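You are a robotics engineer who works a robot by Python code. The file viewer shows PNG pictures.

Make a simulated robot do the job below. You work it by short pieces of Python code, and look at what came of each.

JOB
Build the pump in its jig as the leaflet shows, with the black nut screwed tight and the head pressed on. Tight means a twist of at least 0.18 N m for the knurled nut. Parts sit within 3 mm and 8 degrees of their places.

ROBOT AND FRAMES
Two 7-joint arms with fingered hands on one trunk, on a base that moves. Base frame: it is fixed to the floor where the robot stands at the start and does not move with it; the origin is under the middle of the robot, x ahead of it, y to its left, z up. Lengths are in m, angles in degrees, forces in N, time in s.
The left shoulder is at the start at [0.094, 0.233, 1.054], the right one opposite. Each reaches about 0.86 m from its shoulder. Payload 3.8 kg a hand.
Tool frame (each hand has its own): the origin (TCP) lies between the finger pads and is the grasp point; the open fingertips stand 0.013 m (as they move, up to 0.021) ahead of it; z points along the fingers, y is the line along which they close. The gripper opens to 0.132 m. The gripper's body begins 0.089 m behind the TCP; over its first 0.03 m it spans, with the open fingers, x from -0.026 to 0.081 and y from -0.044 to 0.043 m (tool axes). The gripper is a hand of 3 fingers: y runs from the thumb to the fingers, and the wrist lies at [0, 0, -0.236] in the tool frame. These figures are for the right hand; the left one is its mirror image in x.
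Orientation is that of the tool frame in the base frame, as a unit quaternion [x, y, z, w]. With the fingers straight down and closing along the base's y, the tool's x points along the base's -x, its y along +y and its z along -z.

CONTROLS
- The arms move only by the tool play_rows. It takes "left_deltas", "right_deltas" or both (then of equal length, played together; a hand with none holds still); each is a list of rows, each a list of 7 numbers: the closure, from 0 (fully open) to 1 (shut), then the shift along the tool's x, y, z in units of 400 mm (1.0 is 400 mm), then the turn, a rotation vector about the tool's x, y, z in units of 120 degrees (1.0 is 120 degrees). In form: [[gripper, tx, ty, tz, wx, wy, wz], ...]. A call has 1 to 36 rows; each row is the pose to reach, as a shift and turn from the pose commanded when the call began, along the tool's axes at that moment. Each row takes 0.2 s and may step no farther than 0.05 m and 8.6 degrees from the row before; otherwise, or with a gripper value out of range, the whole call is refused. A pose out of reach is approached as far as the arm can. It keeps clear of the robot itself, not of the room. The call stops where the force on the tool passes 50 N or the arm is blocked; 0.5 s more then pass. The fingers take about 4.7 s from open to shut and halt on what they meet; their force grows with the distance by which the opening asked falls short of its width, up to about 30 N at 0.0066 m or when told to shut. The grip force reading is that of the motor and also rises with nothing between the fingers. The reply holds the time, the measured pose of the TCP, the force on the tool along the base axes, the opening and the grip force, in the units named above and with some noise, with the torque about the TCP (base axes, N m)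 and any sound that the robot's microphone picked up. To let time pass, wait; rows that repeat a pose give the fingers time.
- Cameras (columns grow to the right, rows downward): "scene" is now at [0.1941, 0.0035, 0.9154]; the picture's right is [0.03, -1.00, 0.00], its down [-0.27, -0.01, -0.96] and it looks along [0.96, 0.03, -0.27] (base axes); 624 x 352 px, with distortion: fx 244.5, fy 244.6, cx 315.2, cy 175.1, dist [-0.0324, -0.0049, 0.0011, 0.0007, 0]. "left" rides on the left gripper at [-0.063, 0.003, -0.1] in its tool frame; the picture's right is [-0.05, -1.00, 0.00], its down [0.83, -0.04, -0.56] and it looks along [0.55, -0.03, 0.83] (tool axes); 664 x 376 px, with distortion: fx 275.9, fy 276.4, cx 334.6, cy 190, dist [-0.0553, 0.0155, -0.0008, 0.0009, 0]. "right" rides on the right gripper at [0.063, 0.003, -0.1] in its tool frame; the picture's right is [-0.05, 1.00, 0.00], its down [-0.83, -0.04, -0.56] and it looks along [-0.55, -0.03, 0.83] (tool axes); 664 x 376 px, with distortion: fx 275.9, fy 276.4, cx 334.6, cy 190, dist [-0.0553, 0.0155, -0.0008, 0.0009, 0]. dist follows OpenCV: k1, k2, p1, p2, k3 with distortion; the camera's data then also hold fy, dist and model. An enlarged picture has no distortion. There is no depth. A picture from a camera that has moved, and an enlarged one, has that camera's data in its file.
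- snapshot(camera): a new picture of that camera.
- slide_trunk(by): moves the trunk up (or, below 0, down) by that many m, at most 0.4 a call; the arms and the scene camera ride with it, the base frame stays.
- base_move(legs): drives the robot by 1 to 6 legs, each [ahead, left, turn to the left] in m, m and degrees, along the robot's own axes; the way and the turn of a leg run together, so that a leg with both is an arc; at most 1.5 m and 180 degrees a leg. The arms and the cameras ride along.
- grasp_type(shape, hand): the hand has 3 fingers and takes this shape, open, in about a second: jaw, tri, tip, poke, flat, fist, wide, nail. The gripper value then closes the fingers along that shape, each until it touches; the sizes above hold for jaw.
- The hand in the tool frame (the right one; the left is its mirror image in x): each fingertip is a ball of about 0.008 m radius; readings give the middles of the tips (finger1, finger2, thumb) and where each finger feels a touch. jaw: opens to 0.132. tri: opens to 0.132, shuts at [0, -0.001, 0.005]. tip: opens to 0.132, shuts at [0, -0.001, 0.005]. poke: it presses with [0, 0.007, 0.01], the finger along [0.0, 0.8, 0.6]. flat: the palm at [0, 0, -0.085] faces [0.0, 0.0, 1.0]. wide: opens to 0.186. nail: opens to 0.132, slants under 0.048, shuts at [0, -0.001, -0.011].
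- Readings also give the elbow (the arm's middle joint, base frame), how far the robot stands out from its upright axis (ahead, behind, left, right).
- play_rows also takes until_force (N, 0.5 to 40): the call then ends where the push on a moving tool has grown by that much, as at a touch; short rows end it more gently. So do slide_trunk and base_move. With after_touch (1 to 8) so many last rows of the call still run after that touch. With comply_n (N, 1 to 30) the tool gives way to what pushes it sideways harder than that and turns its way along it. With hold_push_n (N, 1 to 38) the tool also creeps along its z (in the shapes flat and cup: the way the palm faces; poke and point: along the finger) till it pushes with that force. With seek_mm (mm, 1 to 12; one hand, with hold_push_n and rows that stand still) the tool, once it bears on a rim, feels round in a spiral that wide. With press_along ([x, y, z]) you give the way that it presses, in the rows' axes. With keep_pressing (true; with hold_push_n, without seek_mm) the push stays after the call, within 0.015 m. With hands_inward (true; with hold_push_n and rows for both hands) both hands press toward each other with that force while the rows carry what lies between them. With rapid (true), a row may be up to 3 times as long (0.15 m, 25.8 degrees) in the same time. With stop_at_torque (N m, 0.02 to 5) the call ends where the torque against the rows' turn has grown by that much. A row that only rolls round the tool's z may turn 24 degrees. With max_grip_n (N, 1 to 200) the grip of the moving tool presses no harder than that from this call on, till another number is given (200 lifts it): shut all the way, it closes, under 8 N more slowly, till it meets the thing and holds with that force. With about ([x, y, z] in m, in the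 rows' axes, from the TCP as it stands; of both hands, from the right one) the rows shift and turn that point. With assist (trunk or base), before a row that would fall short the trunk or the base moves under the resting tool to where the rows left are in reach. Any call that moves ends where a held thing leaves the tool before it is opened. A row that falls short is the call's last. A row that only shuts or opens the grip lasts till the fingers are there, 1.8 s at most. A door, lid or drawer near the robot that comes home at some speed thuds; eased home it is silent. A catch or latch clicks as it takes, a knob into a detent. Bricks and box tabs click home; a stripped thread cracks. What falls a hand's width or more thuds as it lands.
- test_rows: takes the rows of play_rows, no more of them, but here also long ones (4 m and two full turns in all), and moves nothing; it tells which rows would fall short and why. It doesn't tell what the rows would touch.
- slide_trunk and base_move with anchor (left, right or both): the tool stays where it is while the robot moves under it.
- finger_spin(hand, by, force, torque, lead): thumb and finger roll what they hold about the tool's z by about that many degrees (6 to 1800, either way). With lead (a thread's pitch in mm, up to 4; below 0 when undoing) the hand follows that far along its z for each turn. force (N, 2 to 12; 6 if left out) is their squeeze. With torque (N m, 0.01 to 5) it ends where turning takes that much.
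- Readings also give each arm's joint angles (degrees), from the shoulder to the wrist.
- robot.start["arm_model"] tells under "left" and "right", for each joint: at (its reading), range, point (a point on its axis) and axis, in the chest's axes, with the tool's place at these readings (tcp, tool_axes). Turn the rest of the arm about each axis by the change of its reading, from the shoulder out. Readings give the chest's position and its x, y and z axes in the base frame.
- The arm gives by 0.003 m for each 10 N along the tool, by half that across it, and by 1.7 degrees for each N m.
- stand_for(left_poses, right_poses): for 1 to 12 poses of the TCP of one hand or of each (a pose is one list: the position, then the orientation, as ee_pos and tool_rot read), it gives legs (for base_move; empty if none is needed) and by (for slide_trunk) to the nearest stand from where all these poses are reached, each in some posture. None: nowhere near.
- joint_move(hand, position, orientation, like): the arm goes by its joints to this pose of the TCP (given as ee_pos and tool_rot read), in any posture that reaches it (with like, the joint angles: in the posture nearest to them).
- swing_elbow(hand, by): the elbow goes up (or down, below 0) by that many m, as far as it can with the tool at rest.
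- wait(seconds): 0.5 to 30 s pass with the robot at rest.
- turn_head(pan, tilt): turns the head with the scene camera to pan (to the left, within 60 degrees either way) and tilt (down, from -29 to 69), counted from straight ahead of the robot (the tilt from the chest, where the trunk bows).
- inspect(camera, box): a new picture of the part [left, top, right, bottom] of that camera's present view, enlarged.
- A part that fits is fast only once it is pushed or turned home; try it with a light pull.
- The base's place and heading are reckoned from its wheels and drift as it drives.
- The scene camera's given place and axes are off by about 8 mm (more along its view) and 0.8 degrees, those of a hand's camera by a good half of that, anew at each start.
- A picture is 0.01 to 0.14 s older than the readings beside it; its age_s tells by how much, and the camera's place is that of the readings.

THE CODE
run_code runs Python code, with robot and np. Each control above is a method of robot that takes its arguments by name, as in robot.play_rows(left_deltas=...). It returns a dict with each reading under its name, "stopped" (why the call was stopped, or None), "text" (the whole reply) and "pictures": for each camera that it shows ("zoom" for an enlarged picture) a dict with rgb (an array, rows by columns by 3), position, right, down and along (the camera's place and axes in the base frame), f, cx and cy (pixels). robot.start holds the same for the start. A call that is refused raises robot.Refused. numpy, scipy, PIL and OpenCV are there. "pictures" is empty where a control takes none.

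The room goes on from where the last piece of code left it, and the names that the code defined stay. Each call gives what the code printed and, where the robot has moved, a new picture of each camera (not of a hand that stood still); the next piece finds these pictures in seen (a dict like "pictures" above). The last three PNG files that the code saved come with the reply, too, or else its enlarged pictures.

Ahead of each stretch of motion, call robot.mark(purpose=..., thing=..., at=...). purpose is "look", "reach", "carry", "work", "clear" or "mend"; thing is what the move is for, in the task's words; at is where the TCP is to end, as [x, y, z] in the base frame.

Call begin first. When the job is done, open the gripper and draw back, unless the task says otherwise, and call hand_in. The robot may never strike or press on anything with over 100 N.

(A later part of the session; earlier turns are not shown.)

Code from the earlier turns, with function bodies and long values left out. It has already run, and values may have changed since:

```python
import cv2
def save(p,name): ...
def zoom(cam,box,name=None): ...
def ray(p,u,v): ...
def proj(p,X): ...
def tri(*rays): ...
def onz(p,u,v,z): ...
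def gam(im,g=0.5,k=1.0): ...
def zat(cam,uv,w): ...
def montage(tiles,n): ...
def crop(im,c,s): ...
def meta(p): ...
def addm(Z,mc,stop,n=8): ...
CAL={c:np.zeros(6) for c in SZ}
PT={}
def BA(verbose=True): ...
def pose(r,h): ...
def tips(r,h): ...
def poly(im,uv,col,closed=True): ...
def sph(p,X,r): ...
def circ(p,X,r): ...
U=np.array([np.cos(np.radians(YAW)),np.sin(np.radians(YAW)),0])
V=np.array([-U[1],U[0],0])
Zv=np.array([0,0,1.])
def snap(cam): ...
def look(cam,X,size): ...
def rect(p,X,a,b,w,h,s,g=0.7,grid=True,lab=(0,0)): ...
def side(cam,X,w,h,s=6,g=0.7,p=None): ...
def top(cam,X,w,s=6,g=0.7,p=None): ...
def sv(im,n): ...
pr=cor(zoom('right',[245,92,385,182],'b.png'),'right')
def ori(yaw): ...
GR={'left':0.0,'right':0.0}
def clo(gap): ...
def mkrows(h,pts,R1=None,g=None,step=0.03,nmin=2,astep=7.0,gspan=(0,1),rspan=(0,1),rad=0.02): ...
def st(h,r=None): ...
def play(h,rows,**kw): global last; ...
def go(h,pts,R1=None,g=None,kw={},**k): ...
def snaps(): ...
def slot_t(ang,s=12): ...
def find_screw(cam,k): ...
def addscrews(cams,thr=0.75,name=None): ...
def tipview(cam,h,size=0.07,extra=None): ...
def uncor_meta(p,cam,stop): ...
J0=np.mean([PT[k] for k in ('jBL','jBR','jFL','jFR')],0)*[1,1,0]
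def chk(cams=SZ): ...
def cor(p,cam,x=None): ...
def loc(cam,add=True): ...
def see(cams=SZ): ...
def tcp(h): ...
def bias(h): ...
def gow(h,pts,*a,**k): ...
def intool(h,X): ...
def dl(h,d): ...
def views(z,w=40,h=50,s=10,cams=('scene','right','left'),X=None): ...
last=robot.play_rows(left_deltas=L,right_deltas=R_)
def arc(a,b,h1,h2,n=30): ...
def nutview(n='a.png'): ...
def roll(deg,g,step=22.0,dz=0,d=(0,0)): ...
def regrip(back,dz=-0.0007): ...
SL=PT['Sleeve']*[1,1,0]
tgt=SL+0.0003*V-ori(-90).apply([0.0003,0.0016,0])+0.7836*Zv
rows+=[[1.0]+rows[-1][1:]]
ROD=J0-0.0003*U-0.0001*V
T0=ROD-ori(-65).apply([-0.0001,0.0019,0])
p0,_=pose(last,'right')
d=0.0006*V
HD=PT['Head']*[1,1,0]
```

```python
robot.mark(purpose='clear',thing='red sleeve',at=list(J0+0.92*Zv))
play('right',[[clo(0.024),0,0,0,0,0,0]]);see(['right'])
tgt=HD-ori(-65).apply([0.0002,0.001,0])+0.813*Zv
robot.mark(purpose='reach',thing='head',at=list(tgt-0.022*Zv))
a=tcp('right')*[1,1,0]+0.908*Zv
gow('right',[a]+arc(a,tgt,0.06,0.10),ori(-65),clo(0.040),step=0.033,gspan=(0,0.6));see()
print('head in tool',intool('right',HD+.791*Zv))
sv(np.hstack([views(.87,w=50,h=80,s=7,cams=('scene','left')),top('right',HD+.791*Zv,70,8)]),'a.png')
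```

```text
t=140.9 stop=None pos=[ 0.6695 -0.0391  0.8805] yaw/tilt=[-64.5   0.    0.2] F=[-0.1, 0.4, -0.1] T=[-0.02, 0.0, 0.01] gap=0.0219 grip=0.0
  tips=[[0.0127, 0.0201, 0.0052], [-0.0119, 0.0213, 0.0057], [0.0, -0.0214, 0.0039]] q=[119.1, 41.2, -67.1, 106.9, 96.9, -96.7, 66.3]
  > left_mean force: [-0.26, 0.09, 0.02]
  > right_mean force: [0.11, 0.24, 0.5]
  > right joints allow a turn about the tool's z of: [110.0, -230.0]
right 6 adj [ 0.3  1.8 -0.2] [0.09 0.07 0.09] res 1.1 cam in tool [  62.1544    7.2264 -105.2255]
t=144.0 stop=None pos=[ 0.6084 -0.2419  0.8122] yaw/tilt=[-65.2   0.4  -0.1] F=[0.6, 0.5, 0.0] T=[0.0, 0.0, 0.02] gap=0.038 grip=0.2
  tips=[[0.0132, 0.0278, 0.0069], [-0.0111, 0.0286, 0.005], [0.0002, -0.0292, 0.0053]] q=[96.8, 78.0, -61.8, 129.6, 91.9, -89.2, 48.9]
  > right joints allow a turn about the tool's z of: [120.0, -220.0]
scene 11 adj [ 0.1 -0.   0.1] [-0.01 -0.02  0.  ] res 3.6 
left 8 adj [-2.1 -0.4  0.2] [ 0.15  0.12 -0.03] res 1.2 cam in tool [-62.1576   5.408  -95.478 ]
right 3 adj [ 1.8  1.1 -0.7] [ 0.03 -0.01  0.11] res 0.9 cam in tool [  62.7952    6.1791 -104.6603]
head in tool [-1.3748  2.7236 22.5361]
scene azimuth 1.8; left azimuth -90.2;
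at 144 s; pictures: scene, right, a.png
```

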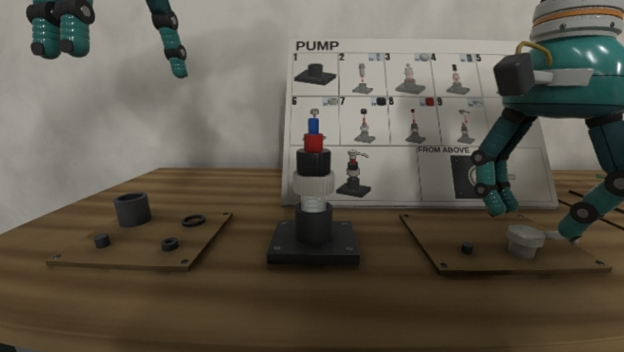

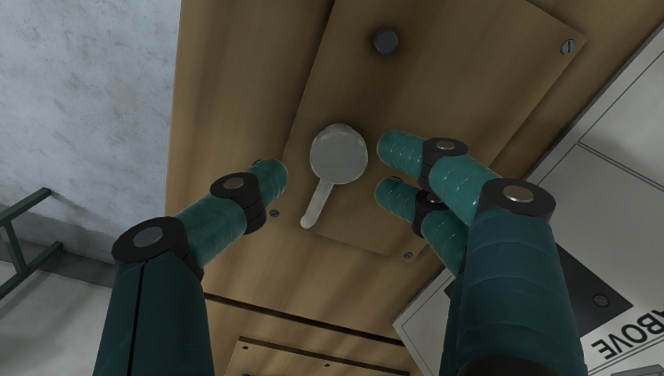

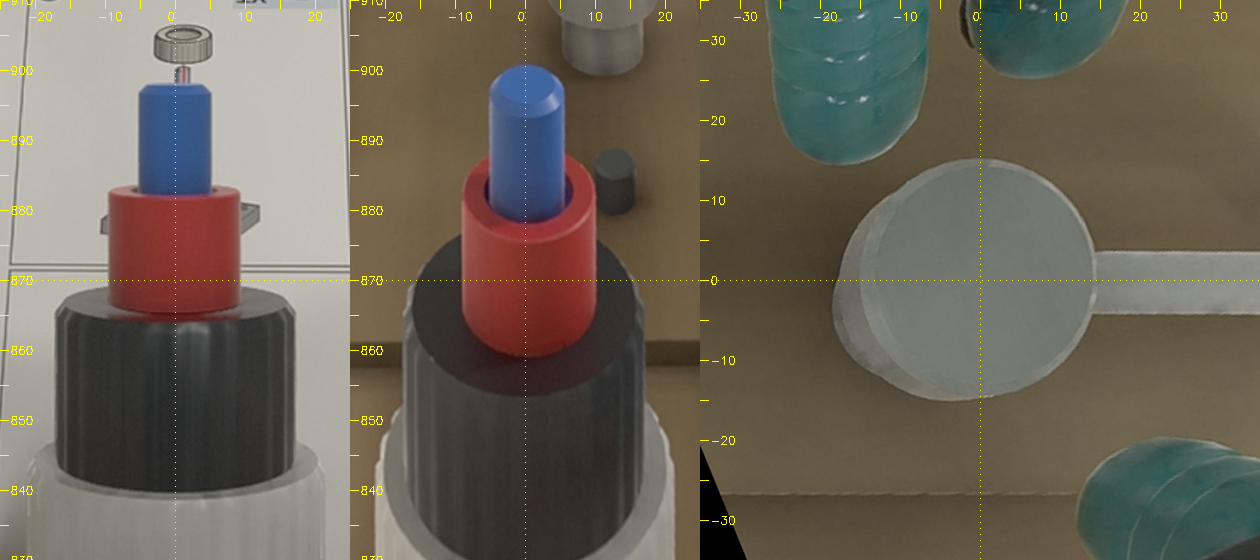

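```python
tgt=HD+0.0004*U-0.0002*V-ori(-65).apply([0.0002,0.0008,0])+0.7908*Zv
rows=mkrows('right',[tgt+0.008*Zv+bias('right'),tgt+bias('right')],ori(-65.1),clo(0.034),step=0.012,rad=0.006); rows+=[[1.0]+rows[-1][1:]]
play('right',rows,max_grip_n=18);see(['right','scene'])
print('head in tool',intool('right',HD+.791*Zv))
sv(np.hstack([side('scene',HD+.785*Zv,70,50,10),top('right',HD+.791*Zv,50,10)]),'a.png')
```

```text
t=146.2 stop=None pos=[ 0.6112 -0.2441  0.7911] yaw/tilt=[-65.2  -0.1  -0.2] F=[-0.1, 0.5, 0.0] T=[-0.01, 0.0, -0.02] gap=0.0213 grip=12.5
  tips=[[0.0125, 0.0192, 0.0054], [-0.0119, 0.0184, 0.0055], [-0.0007, -0.0194, 0.0035]] q=[94.1, 77.2, -63.2, 129.2, 88.0, -87.2, 48.5]
  > right_touch: [[0.0085, 0.0135, 0.0048], [-0.0079, 0.0132, 0.0044], [0.0012, -0.0123, 0.0034]]
  > right joints allow a turn about the tool's z of: [120.0, -220.0]
right 2 adj [ 0.4 -0.4 -0.8] [ 0.09 -0.    0.08] res 0.1 cam in tool [  62.5108    6.4165 -102.8989]
scene 11 adj [ 0.  -0.   0.1] [-0.01 -0.01 -0.  ] res 3.2 
head in tool [ 1.7171  0.153  -0.309 ]
at 146 s; pictures: scene, right, a.png
```

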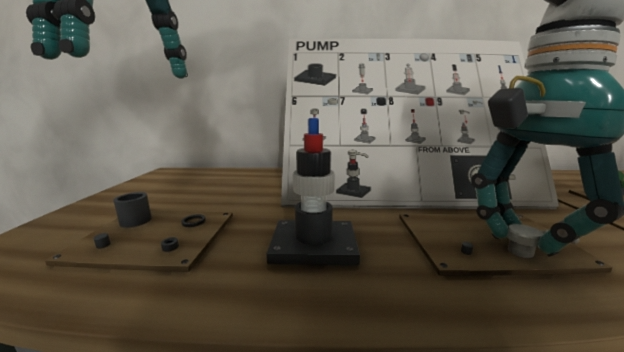

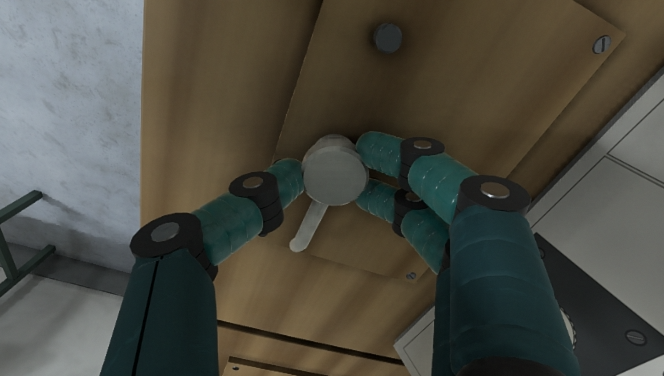

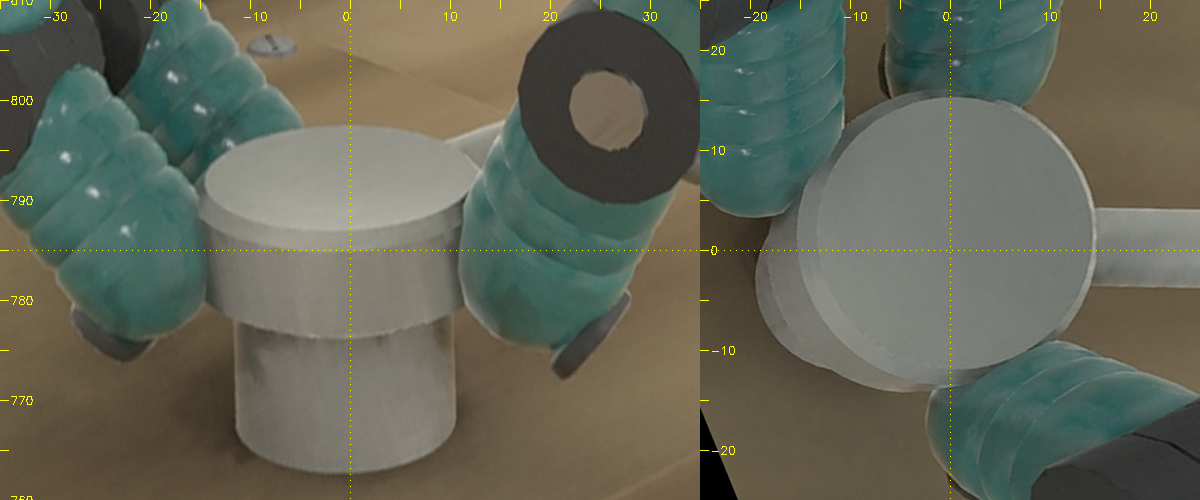

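```python
p0=tcp('right'); T0=ROD-ori(-65).apply([0.0005,0.001,0])
robot.mark(purpose='carry',thing='head',at=list(T0+0.924*Zv))
gow('right',arc(p0,T0+0.925*Zv,0.14,0.055),ori(-65.3),step=0.028);see()
print('rod in tool',intool('right',ROD+.898*Zv))
def headview(n='a.png'): sv(np.hstack([views(.9,w=44,h=64,s=9,cams=('scene','left')),rect(look('right',J0-.015*V+tcp('right')[2]*Zv,.08),J0-.015*V+(tcp('right')[2]+.0012)*Zv,U,V,44,82.3,7)]),n)
headview()
```

```text
t=150.1 stop=None pos=[ 0.671  -0.0397  0.9257] yaw/tilt=[-65.2  -0.1   0.3] F=[-0.7, 0.1, -1.0] T=[0.01, -0.01, -0.03] gap=0.0216 grip=17.2
  tips=[[0.0121, 0.0195, 0.0055], [-0.012, 0.0168, 0.0052], [-0.0007, -0.0194, 0.0035]] q=[125.0, 42.7, -67.3, 105.0, 102.7, -97.5, 65.7]
  > right_touch: [[0.0081, 0.0131, 0.0047], [-0.0083, 0.0133, 0.0049], [0.0011, -0.0141, 0.0044]]
  > right joints allow a turn about the tool's z of: [110.0, -240.0]
scene 11 adj [0.2 0.  0.1] [ 0.   -0.03 -0.  ] res 1.6 
left 8 adj [-2.1 -0.4  0.2] [ 0.14  0.12 -0.03] res 1.0 cam in tool [-62.1993   5.2822 -95.4602]
right 6 adj [ 0.7  0.1 -1.5] [0.22 0.02 0.12] res 1.2 cam in tool [  62.1193    5.4062 -103.5734]
rod in tool [ 0.698   1.7612 27.9796]
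scene azimuth 1.8; left azimuth -90.2;
at 150 s; pictures: scene, right, a.png
```

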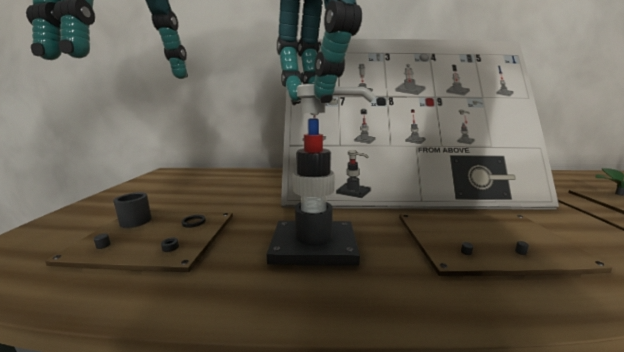

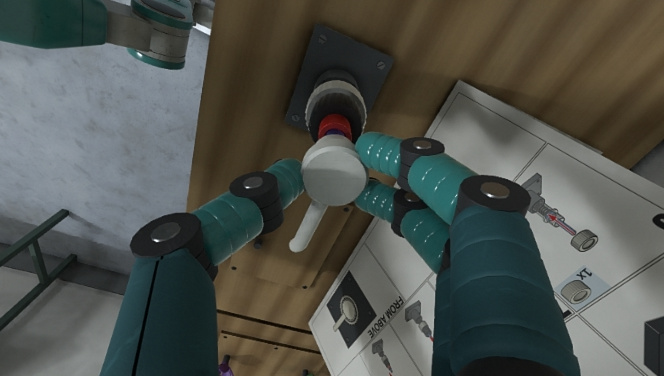

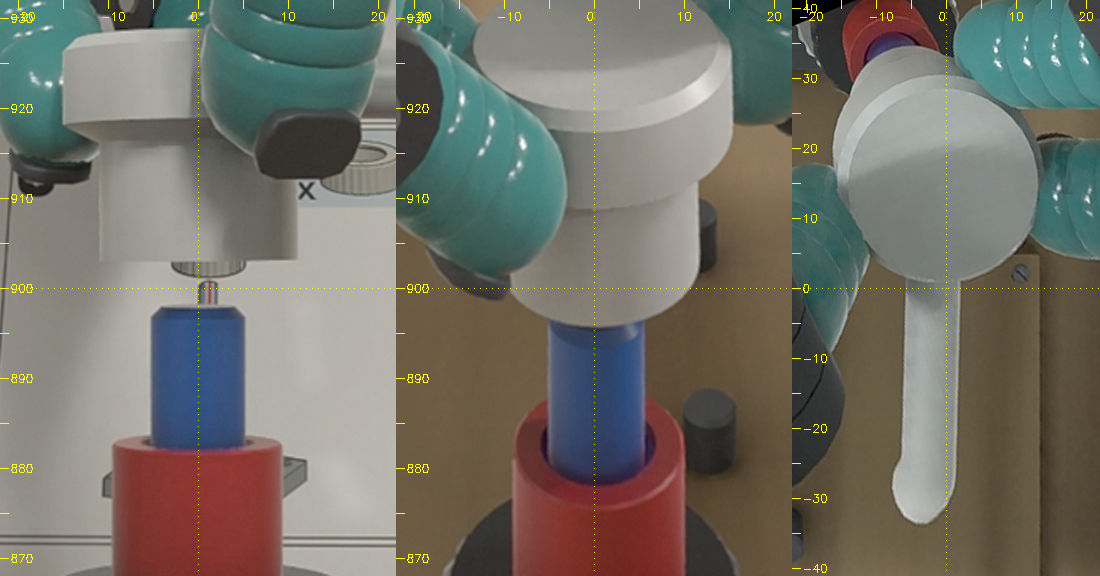

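```python
robot.mark(purpose='work',thing='head',at=list(T0+0.905*Zv))
p0,_=pose(last,'right'); d=0.00055*U
go('right',[p0+d-0.003*Zv,p0+d-0.023*Zv],ori(-64.4),step=0.005,rad=0.001,kw=dict(until_force=5));see()
print('rod in tool',intool('right',ROD+.898*Zv));headview()
```

```text
t=151.7 stop=stopped in row 5 (right hand): the force on the tool changed by as much as was asked; the commanded pose now lies on the row's line, as far along as the tool got pos=[ 0.672  -0.0413  0.9132] yaw/tilt=[-64.9  -0.2   0.1] F=[-0.3, -0.1, 0.2] T=[0.01, -0.01, -0.02] gap=0.0215 grip=17.8
  tips=[[0.0121, 0.0195, 0.0055], [-0.012, 0.0168, 0.0052], [-0.0007, -0.0194, 0.0035]] q=[123.8, 42.5, -67.8, 105.4, 101.4, -96.8, 65.5]
  > right_touch: [[0.0086, 0.0136, 0.0047], [-0.0083, 0.0132, 0.0063], [0.0004, -0.013, 0.0032]]
  > right joints allow a turn about the tool's z of: [110.0, -230.0]
  > stopped in row 5 (right hand): the force on the tool changed by as much as was asked; the commanded pose now lies on the row's line, as far along as the tool got
scene 11 adj [ 0.1 -0.   0.1] [ 0.01 -0.03 -0.  ] res 1.8 
left 8 adj [-2.  -0.4  0.2] [ 0.15  0.11 -0.03] res 1.3 cam in tool [-62.1204   5.5391 -95.541 ]
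right 6 adj [ 0.6  0.3 -0.6] [0.06 0.04 0.03] res 1.5 cam in tool [  63.1314    6.4479 -104.7658]
rod in tool [ 1.5725  0.1388 16.6733]
scene azimuth 1.8; left azimuth -90.2;
at 152 s; pictures: scene, right, a.png
```

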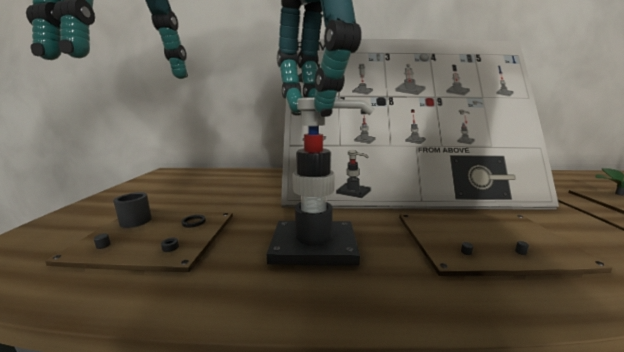

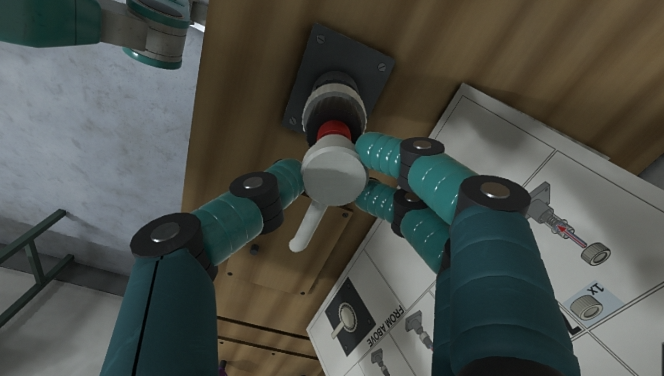

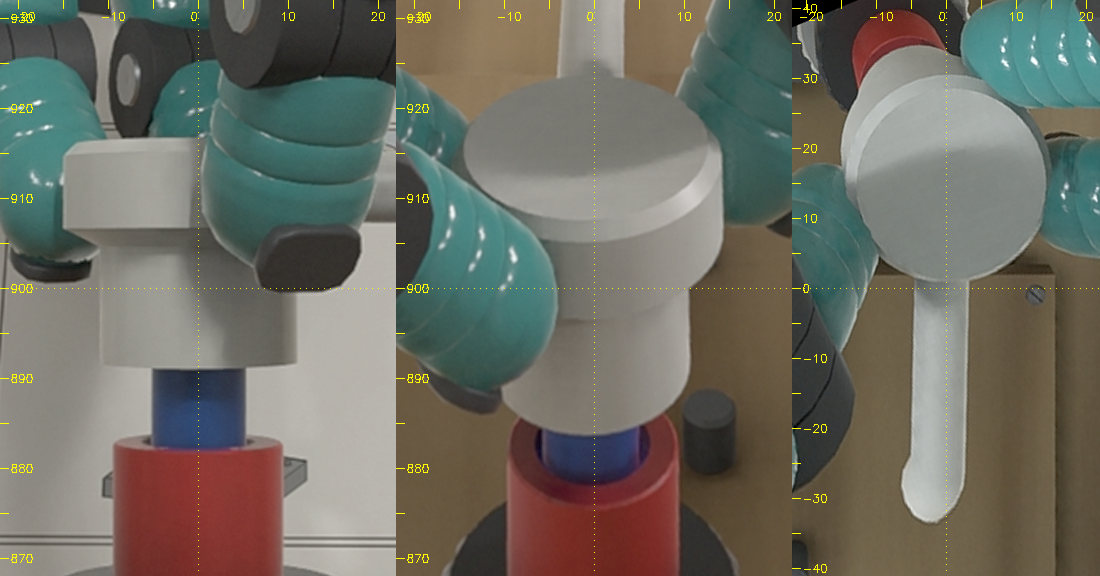

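```python
rows=[[1.0,0,0,float(z/0.4),0,0,0] for z in np.arange(1,13)*0.0015]
play('right',rows,until_force=25,max_grip_n=28);see()
print('rod in tool',intool('right',ROD+.898*Zv));headview()
sv(side('scene',J0+.86*Zv,70,130,6),'b.png')
```

```text
t=154.4 stop=None pos=[ 0.6724 -0.0402  0.9056] yaw/tilt=[-64.9  -0.4   0.1] F=[0.6, -0.4, 17.6] T=[-0.02, -0.07, -0.02] gap=0.0222 grip=28.2
  tips=[[0.0121, 0.0195, 0.0055], [-0.0126, 0.0167, 0.0038], [-0.0001, -0.0179, 0.0027]] q=[122.8, 42.4, -68.2, 106.1, 100.1, -96.1, 65.7]
  > right_touch: [[0.0088, 0.0137, 0.0043], [-0.0083, 0.0128, 0.004], [0.0011, -0.0127, 0.0022]]
  > right joints allow a turn about the tool's z of: [110.0, -230.0]
  > heard: snap
scene 11 adj [0.1 0.  0. ] [ 0.   -0.02 -0.01] res 2.0 
left 8 adj [-1.7  1.2  0.9] [ 0.05  0.05 -0.03] res 1.6 cam in tool [-61.4907   5.8974 -97.0725]
right 6 adj [-0.2  0.8 -0.4] [0.09 0.05 0.04] res 1.4 cam in tool [  62.5118    4.9385 -103.255 ]
rod in tool [1.2353 0.9996 7.5598]
scene azimuth 1.8; left azimuth -89.9;
at 154 s; pictures: scene, right, a.png, b.png
```

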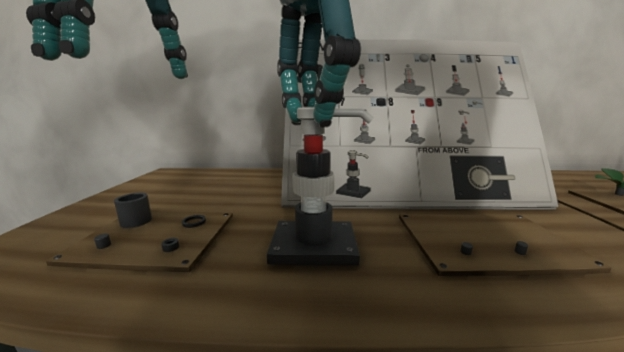

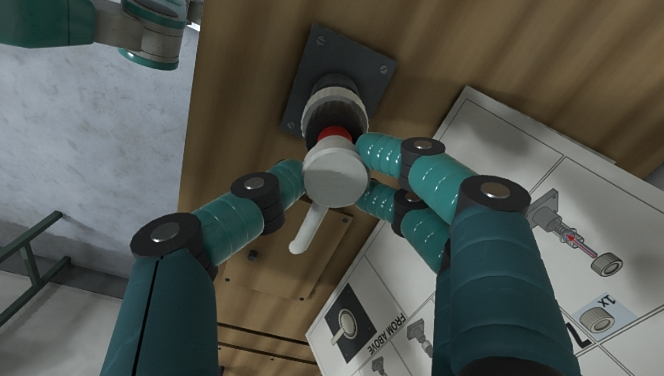

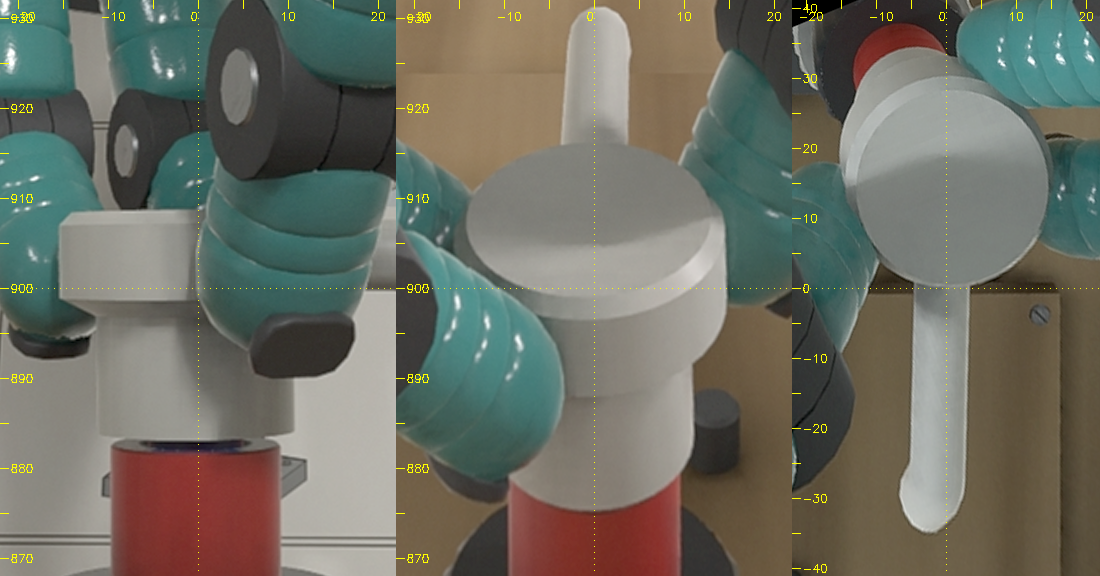

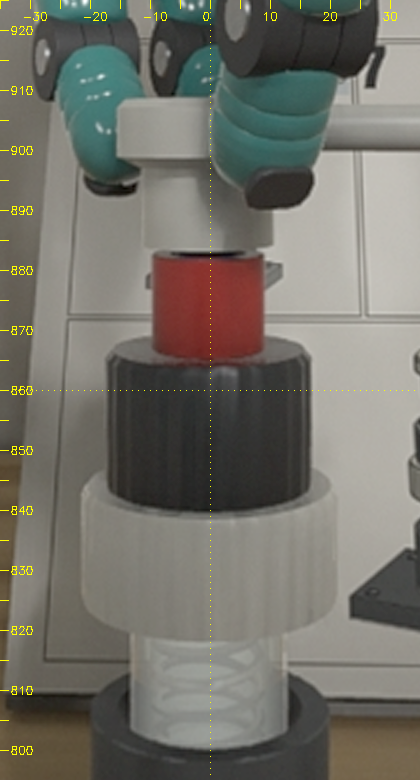

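```python
play('right',[[1.0,0,0,float(-z/0.4),0,0,0] for z in (0.002,0.0045,0.007,0.009,0.0105,0.0115)]);see()
print('rod in tool',intool('right',ROD+.898*Zv));headview()
sv(side('scene',J0+.86*Zv,70,130,6),'b.png')
```

```text
t=155.9 stop=None pos=[ 0.6707 -0.0396  0.9074] yaw/tilt=[-64.9   0.1  -0.1] F=[0.3, 0.2, 0.3] T=[-0.02, 0.0, 0.01] gap=0.0221 grip=28.6
  tips=[[0.0121, 0.0195, 0.0055], [-0.0118, 0.0164, 0.0053], [-0.0001, -0.0179, 0.0027]] q=[123.1, 42.3, -68.0, 105.7, 100.7, -96.7, 65.6]
  > right_touch: [[0.0093, 0.0139, 0.0051], [-0.0074, 0.0124, 0.004], [0.001, -0.0133, 0.0038]]
  > right joints allow a turn about the tool's z of: [110.0, -230.0]
scene 11 adj [0.1 0.1 0.1] [ 0.01 -0.03 -0.  ] res 2.1 
left 8 adj [-2.1  1.5  1. ] [ 0.2   0.11 -0.07] res 1.0 cam in tool [-62.6339   4.4269 -96.4854]
right 6 adj [-0.3  1.  -1. ] [ 0.09  0.05 -0.04] res 1.2 cam in tool [  61.063     6.2623 -104.0654]
rod in tool [ 1.6961  1.243  10.1614]
scene azimuth 1.8; left azimuth -90.2;
at 156 s; pictures: scene, a.png, b.png
```

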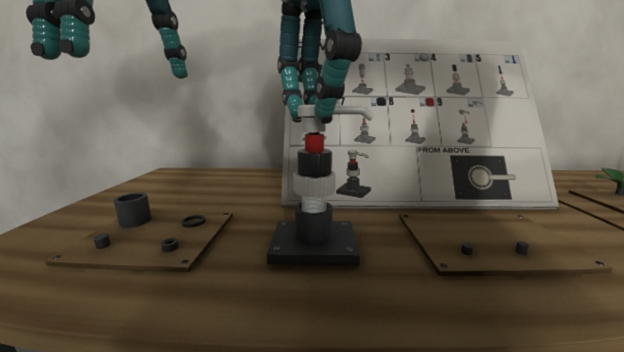

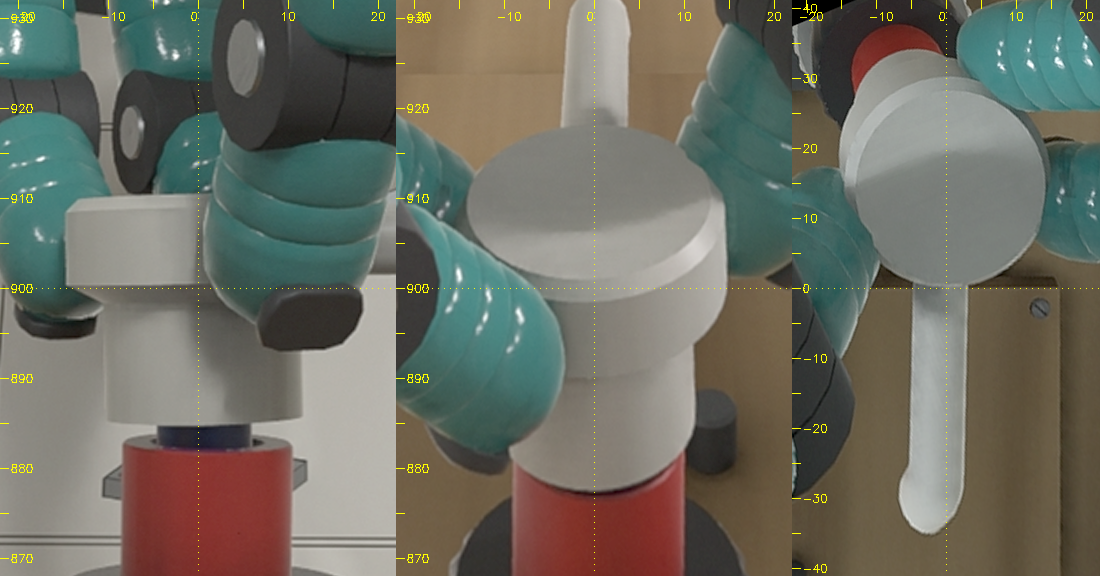

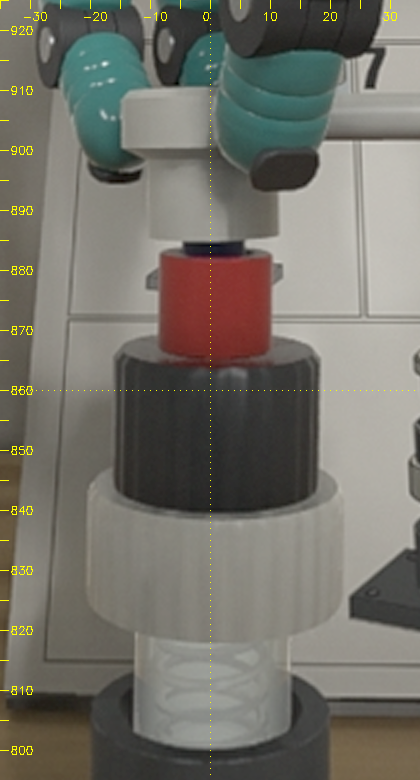

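```python
p0,_=pose(last,'right')
go('right',[p0+0.0175*Zv+0.0004*V],step=0.005,kw=dict(until_force=3));see()
print('rod in tool',intool('right',ROD+.898*Zv))
sv(np.hstack([side('scene',J0+.865*Zv,70,140,6),side('left',J0+.865*Zv,70,140,6)]),'b.png')
```

```text
t=157.5 stop=None pos=[ 0.6713 -0.0394  0.9239] yaw/tilt=[-64.9  -0.1  -0.1] F=[0.5, -0.9, -0.6] T=[-0.02, 0.0, 0.03] gap=0.0221 grip=28.3
  tips=[[0.0121, 0.0195, 0.0055], [-0.0118, 0.0164, 0.0053], [-0.0001, -0.0179, 0.0027]] q=[124.6, 42.2, -66.9, 104.5, 102.4, -98.2, 65.4]
  > right_touch: [[0.0086, 0.0139, 0.0047], [-0.0075, 0.0129, 0.0041], [0.0018, -0.0128, 0.0026]]
  > right joints allow a turn about the tool's z of: [110.0, -240.0]
scene 11 adj [0.2 0.1 0.1] [-0.   -0.03 -0.  ] res 1.7 
left 8 adj [-2.1  1.2  1.1] [ 0.16  0.12 -0.07] res 1.7 cam in tool [-62.7337   4.7007 -96.3423]
right 6 adj [-0.   1.8 -1.4] [ 0.12 -0.01  0.05] res 1.8 cam in tool [  62.0749    6.4396 -104.8603]
rod in tool [ 0.6689  0.3883 27.4613]
at 158 s; pictures: scene, right, b.png
```

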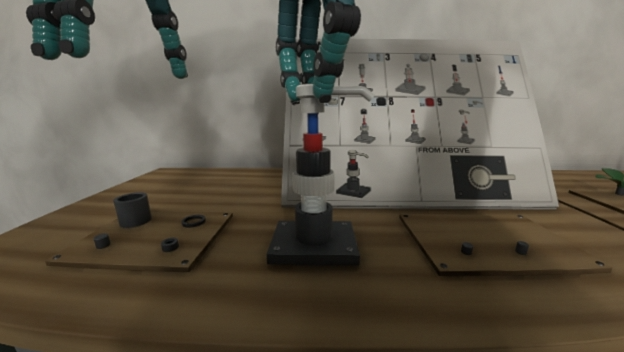

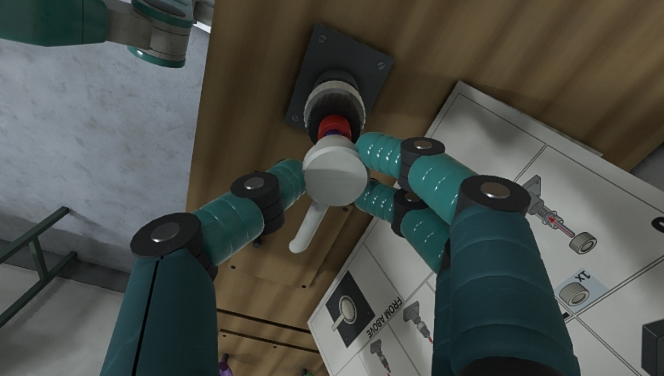

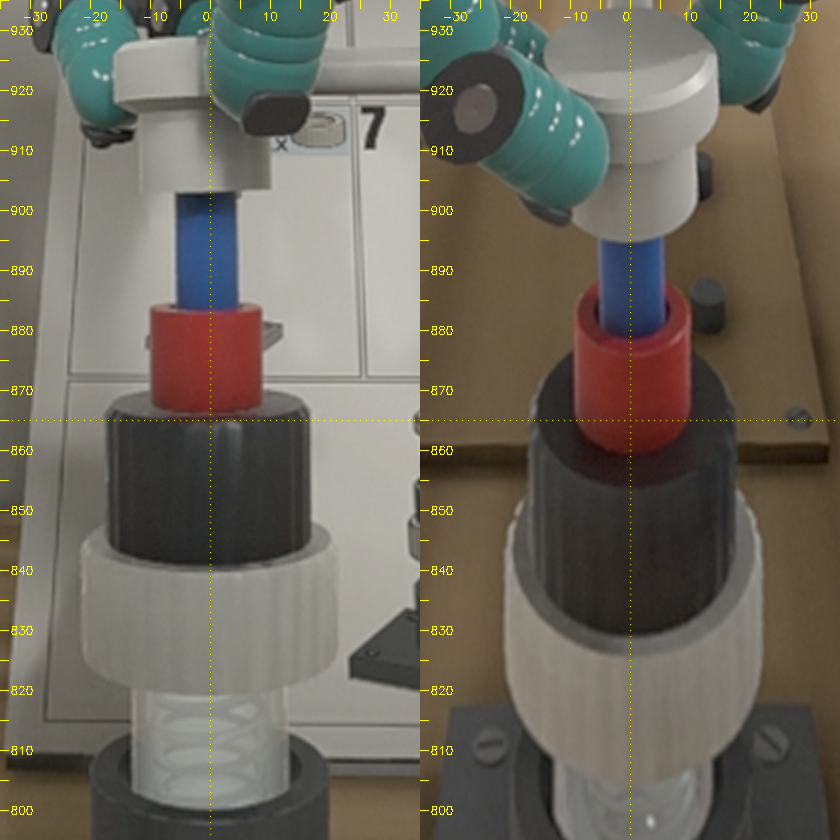

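```python
p0,_=pose(last,'right')
go('right',[p0-0.0215*Zv-0.0004*V],step=0.005,kw=dict(until_force=4));see()
print('rod in tool',intool('right',ROD+.898*Zv));headview()
sv(np.hstack([side('scene',J0+.865*Zv,70,140,6),side('left',J0+.865*Zv,70,140,6)]),'b.png')
```

```text
t=159.8 stop=stopped in row 7 (right hand): the force on the tool changed by as much as was asked; the commanded pose now lies on the row's line, as far along as the tool got pos=[ 0.6701 -0.0401  0.9058] yaw/tilt=[-64.9  -0.1  -0.1] F=[-0.2, -0.5, 1.0] T=[0.02, -0.05, 0.01] gap=0.0221 grip=27.8
  tips=[[0.0121, 0.0195, 0.0055], [-0.0118, 0.0164, 0.0053], [-0.0001, -0.0179, 0.0027]] q=[122.7, 42.2, -67.8, 105.9, 100.4, -96.9, 65.8]
  > right_touch: [[0.0089, 0.0135, 0.0053], [-0.0084, 0.012, 0.0038], [0.0007, -0.0131, 0.003]]
  > right joints allow a turn about the tool's z of: [110.0, -240.0]
  > stopped in row 7 (right hand): the force on the tool changed by as much as was asked; the commanded pose now lies on the row's line, as far along as the tool got
scene 11 adj [0.2 0.1 0.1] [ 0.   -0.04 -0.  ] res 1.8 
left 8 adj [-2.2  1.5  1. ] [ 0.21  0.11 -0.07] res 1.3 cam in tool [-62.5457   4.6829 -96.5475]
right 6 adj [ 1.2  1.2 -0.7] [0.17 0.02 0.04] res 1.4 cam in tool [  61.9937    6.6357 -104.2528]
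rod in tool [1.1016 1.5506 8.7549]
scene azimuth 1.8; left azimuth -90.1;
at 160 s; pictures: scene, right, a.png, b.png
```

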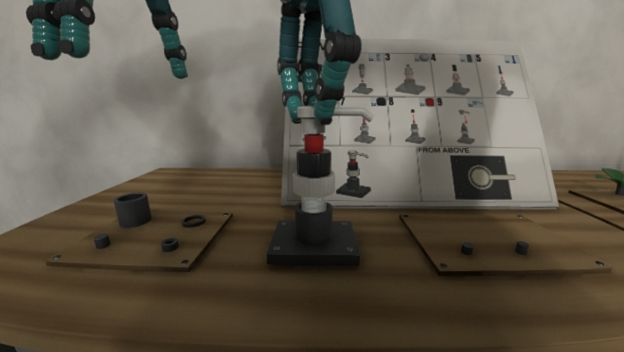

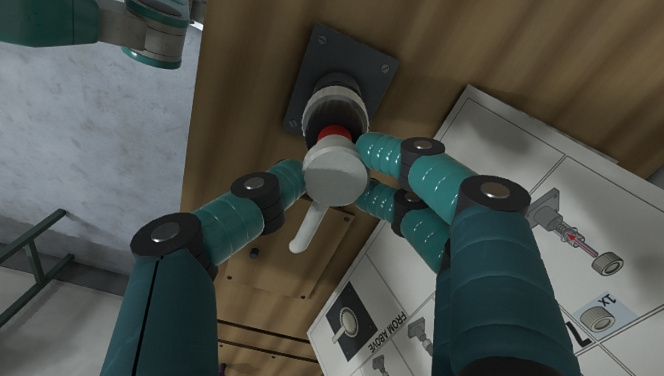

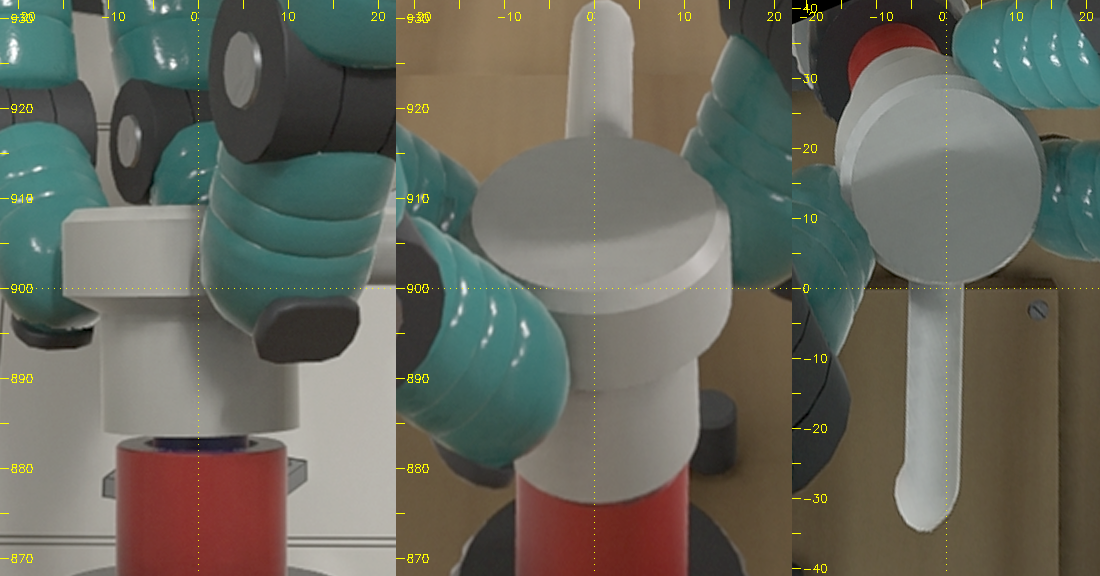

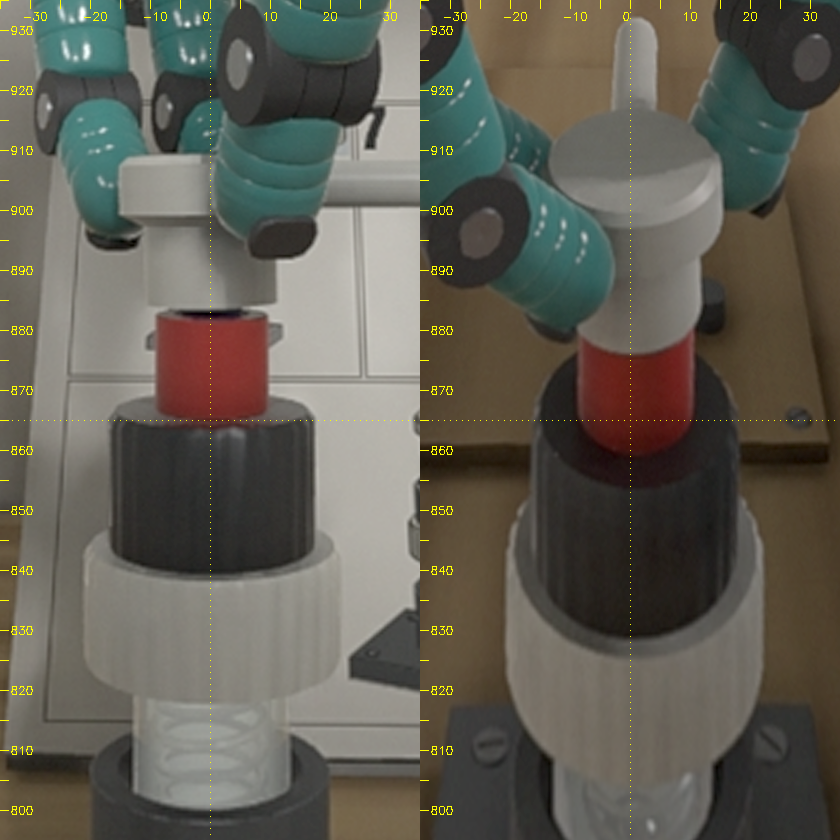

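```python
p0,_=pose(last,'right'); tgt=p0+0.085*Zv-0.14*V-0.03*U
robot.mark(purpose='clear',thing='head',at=list(tgt))
GR['right']=clo(0.038)
rows=[[clo(0.038),0,0,0,0,0,0]]+mkrows('right',[p0+0.075*Zv,tgt],None,0.0,rad=0.04)
play('right',rows);see()
sv(np.hstack([side('scene',J0-0.012*V+.845*Zv,110,150,5),side('left',J0+.845*Zv,70,150,5)]),'a.png')
sv(np.hstack([top('left',J0-0.015*V+.904*Zv,90,6),cv2.resize(zoom('scene',[315,140,535,210])['rgb'],(963,540))]),'b.png')
p=look('left',J0+.803*Zv,0.05);sv(gam(p['rgb'],1,1.8),'c.png')
```

```text
t=164.7 stop=None pos=[ 0.6162 -0.1706  0.9915] yaw/tilt=[-64.9   0.   -0. ] F=[1.0, -0.1, -0.4] T=[-0.01, 0.02, 0.0] gap=0.1306 grip=0.1
  tips=[[0.0113, 0.0744, 0.0054], [-0.0122, 0.0741, 0.0056], [0.0004, -0.0749, 0.0042]] q=[126.4, 68.4, -60.5, 118.8, 115.6, -103.0, 57.7]
  > right joints allow a turn about the tool's z of: [120.0, -230.0]
scene 11 adj [0.2 0.  0. ] [ 0.01 -0.04  0.  ] res 2.1 
left 10 adj [-2.2  1.7  0.9] [ 0.23  0.12 -0.06] res 1.2 cam in tool [-62.5016   4.795  -96.7416]
right 4 adj [ 0.   0.6 -0.3] [ 0.03  0.04 -0.01] res 1.1 cam in tool [  61.3882    5.5818 -103.2364]
at 165 s; pictures: scene, right, a.png, b.png, c.png
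```

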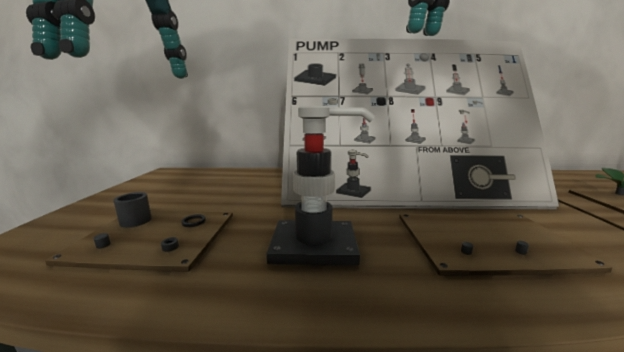

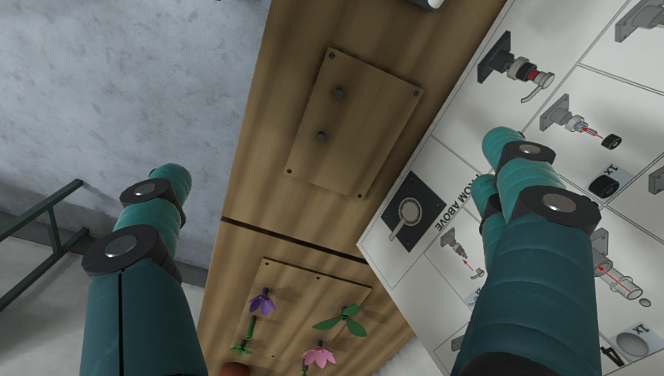

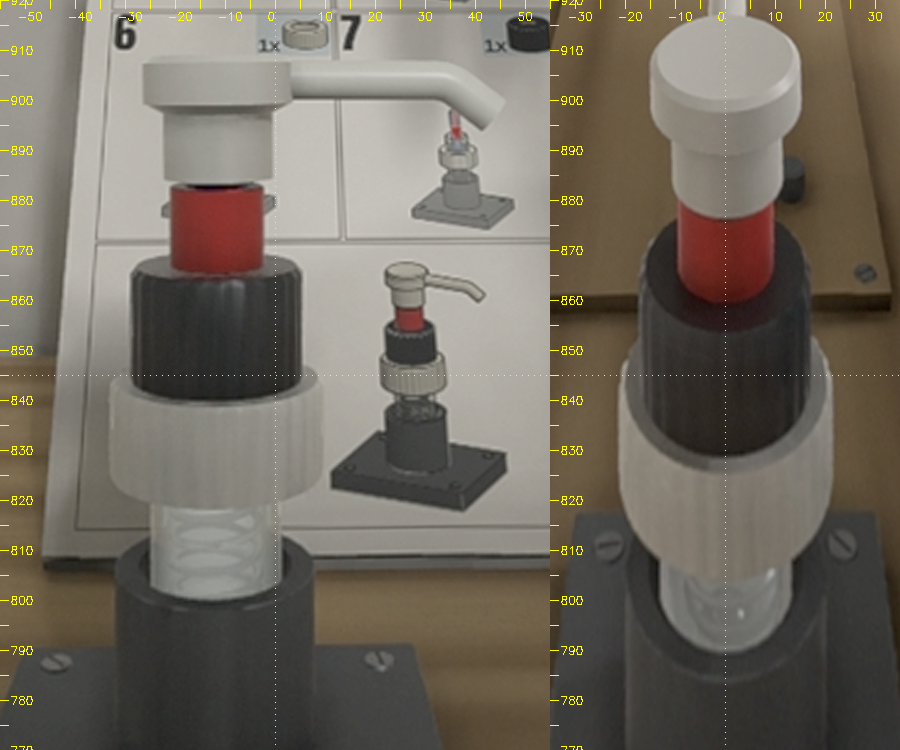

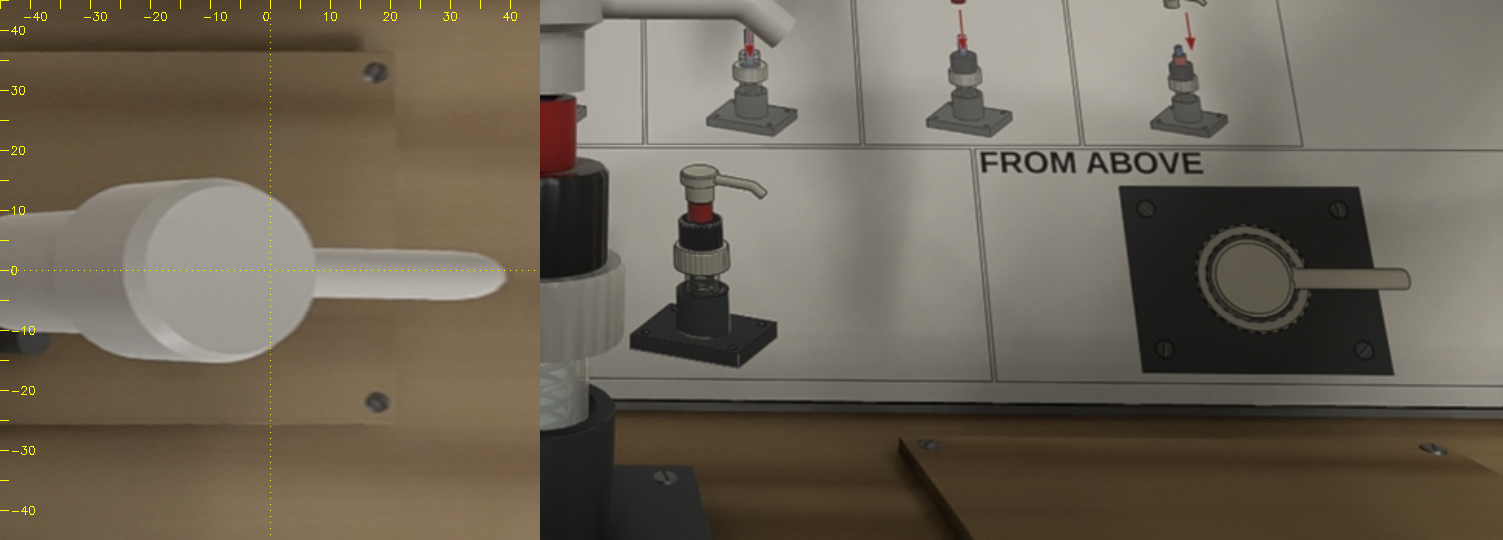

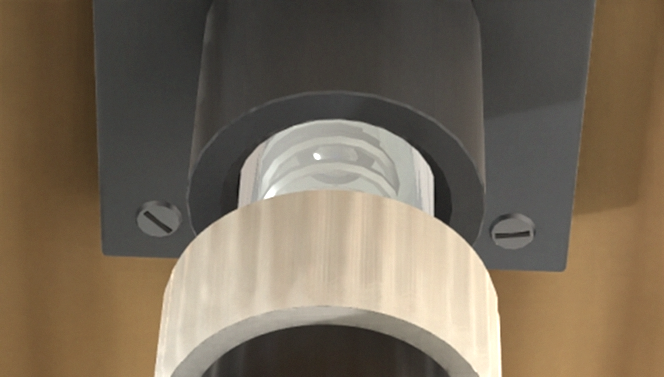

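Request:
hand_in()

```text
Handed in.
```

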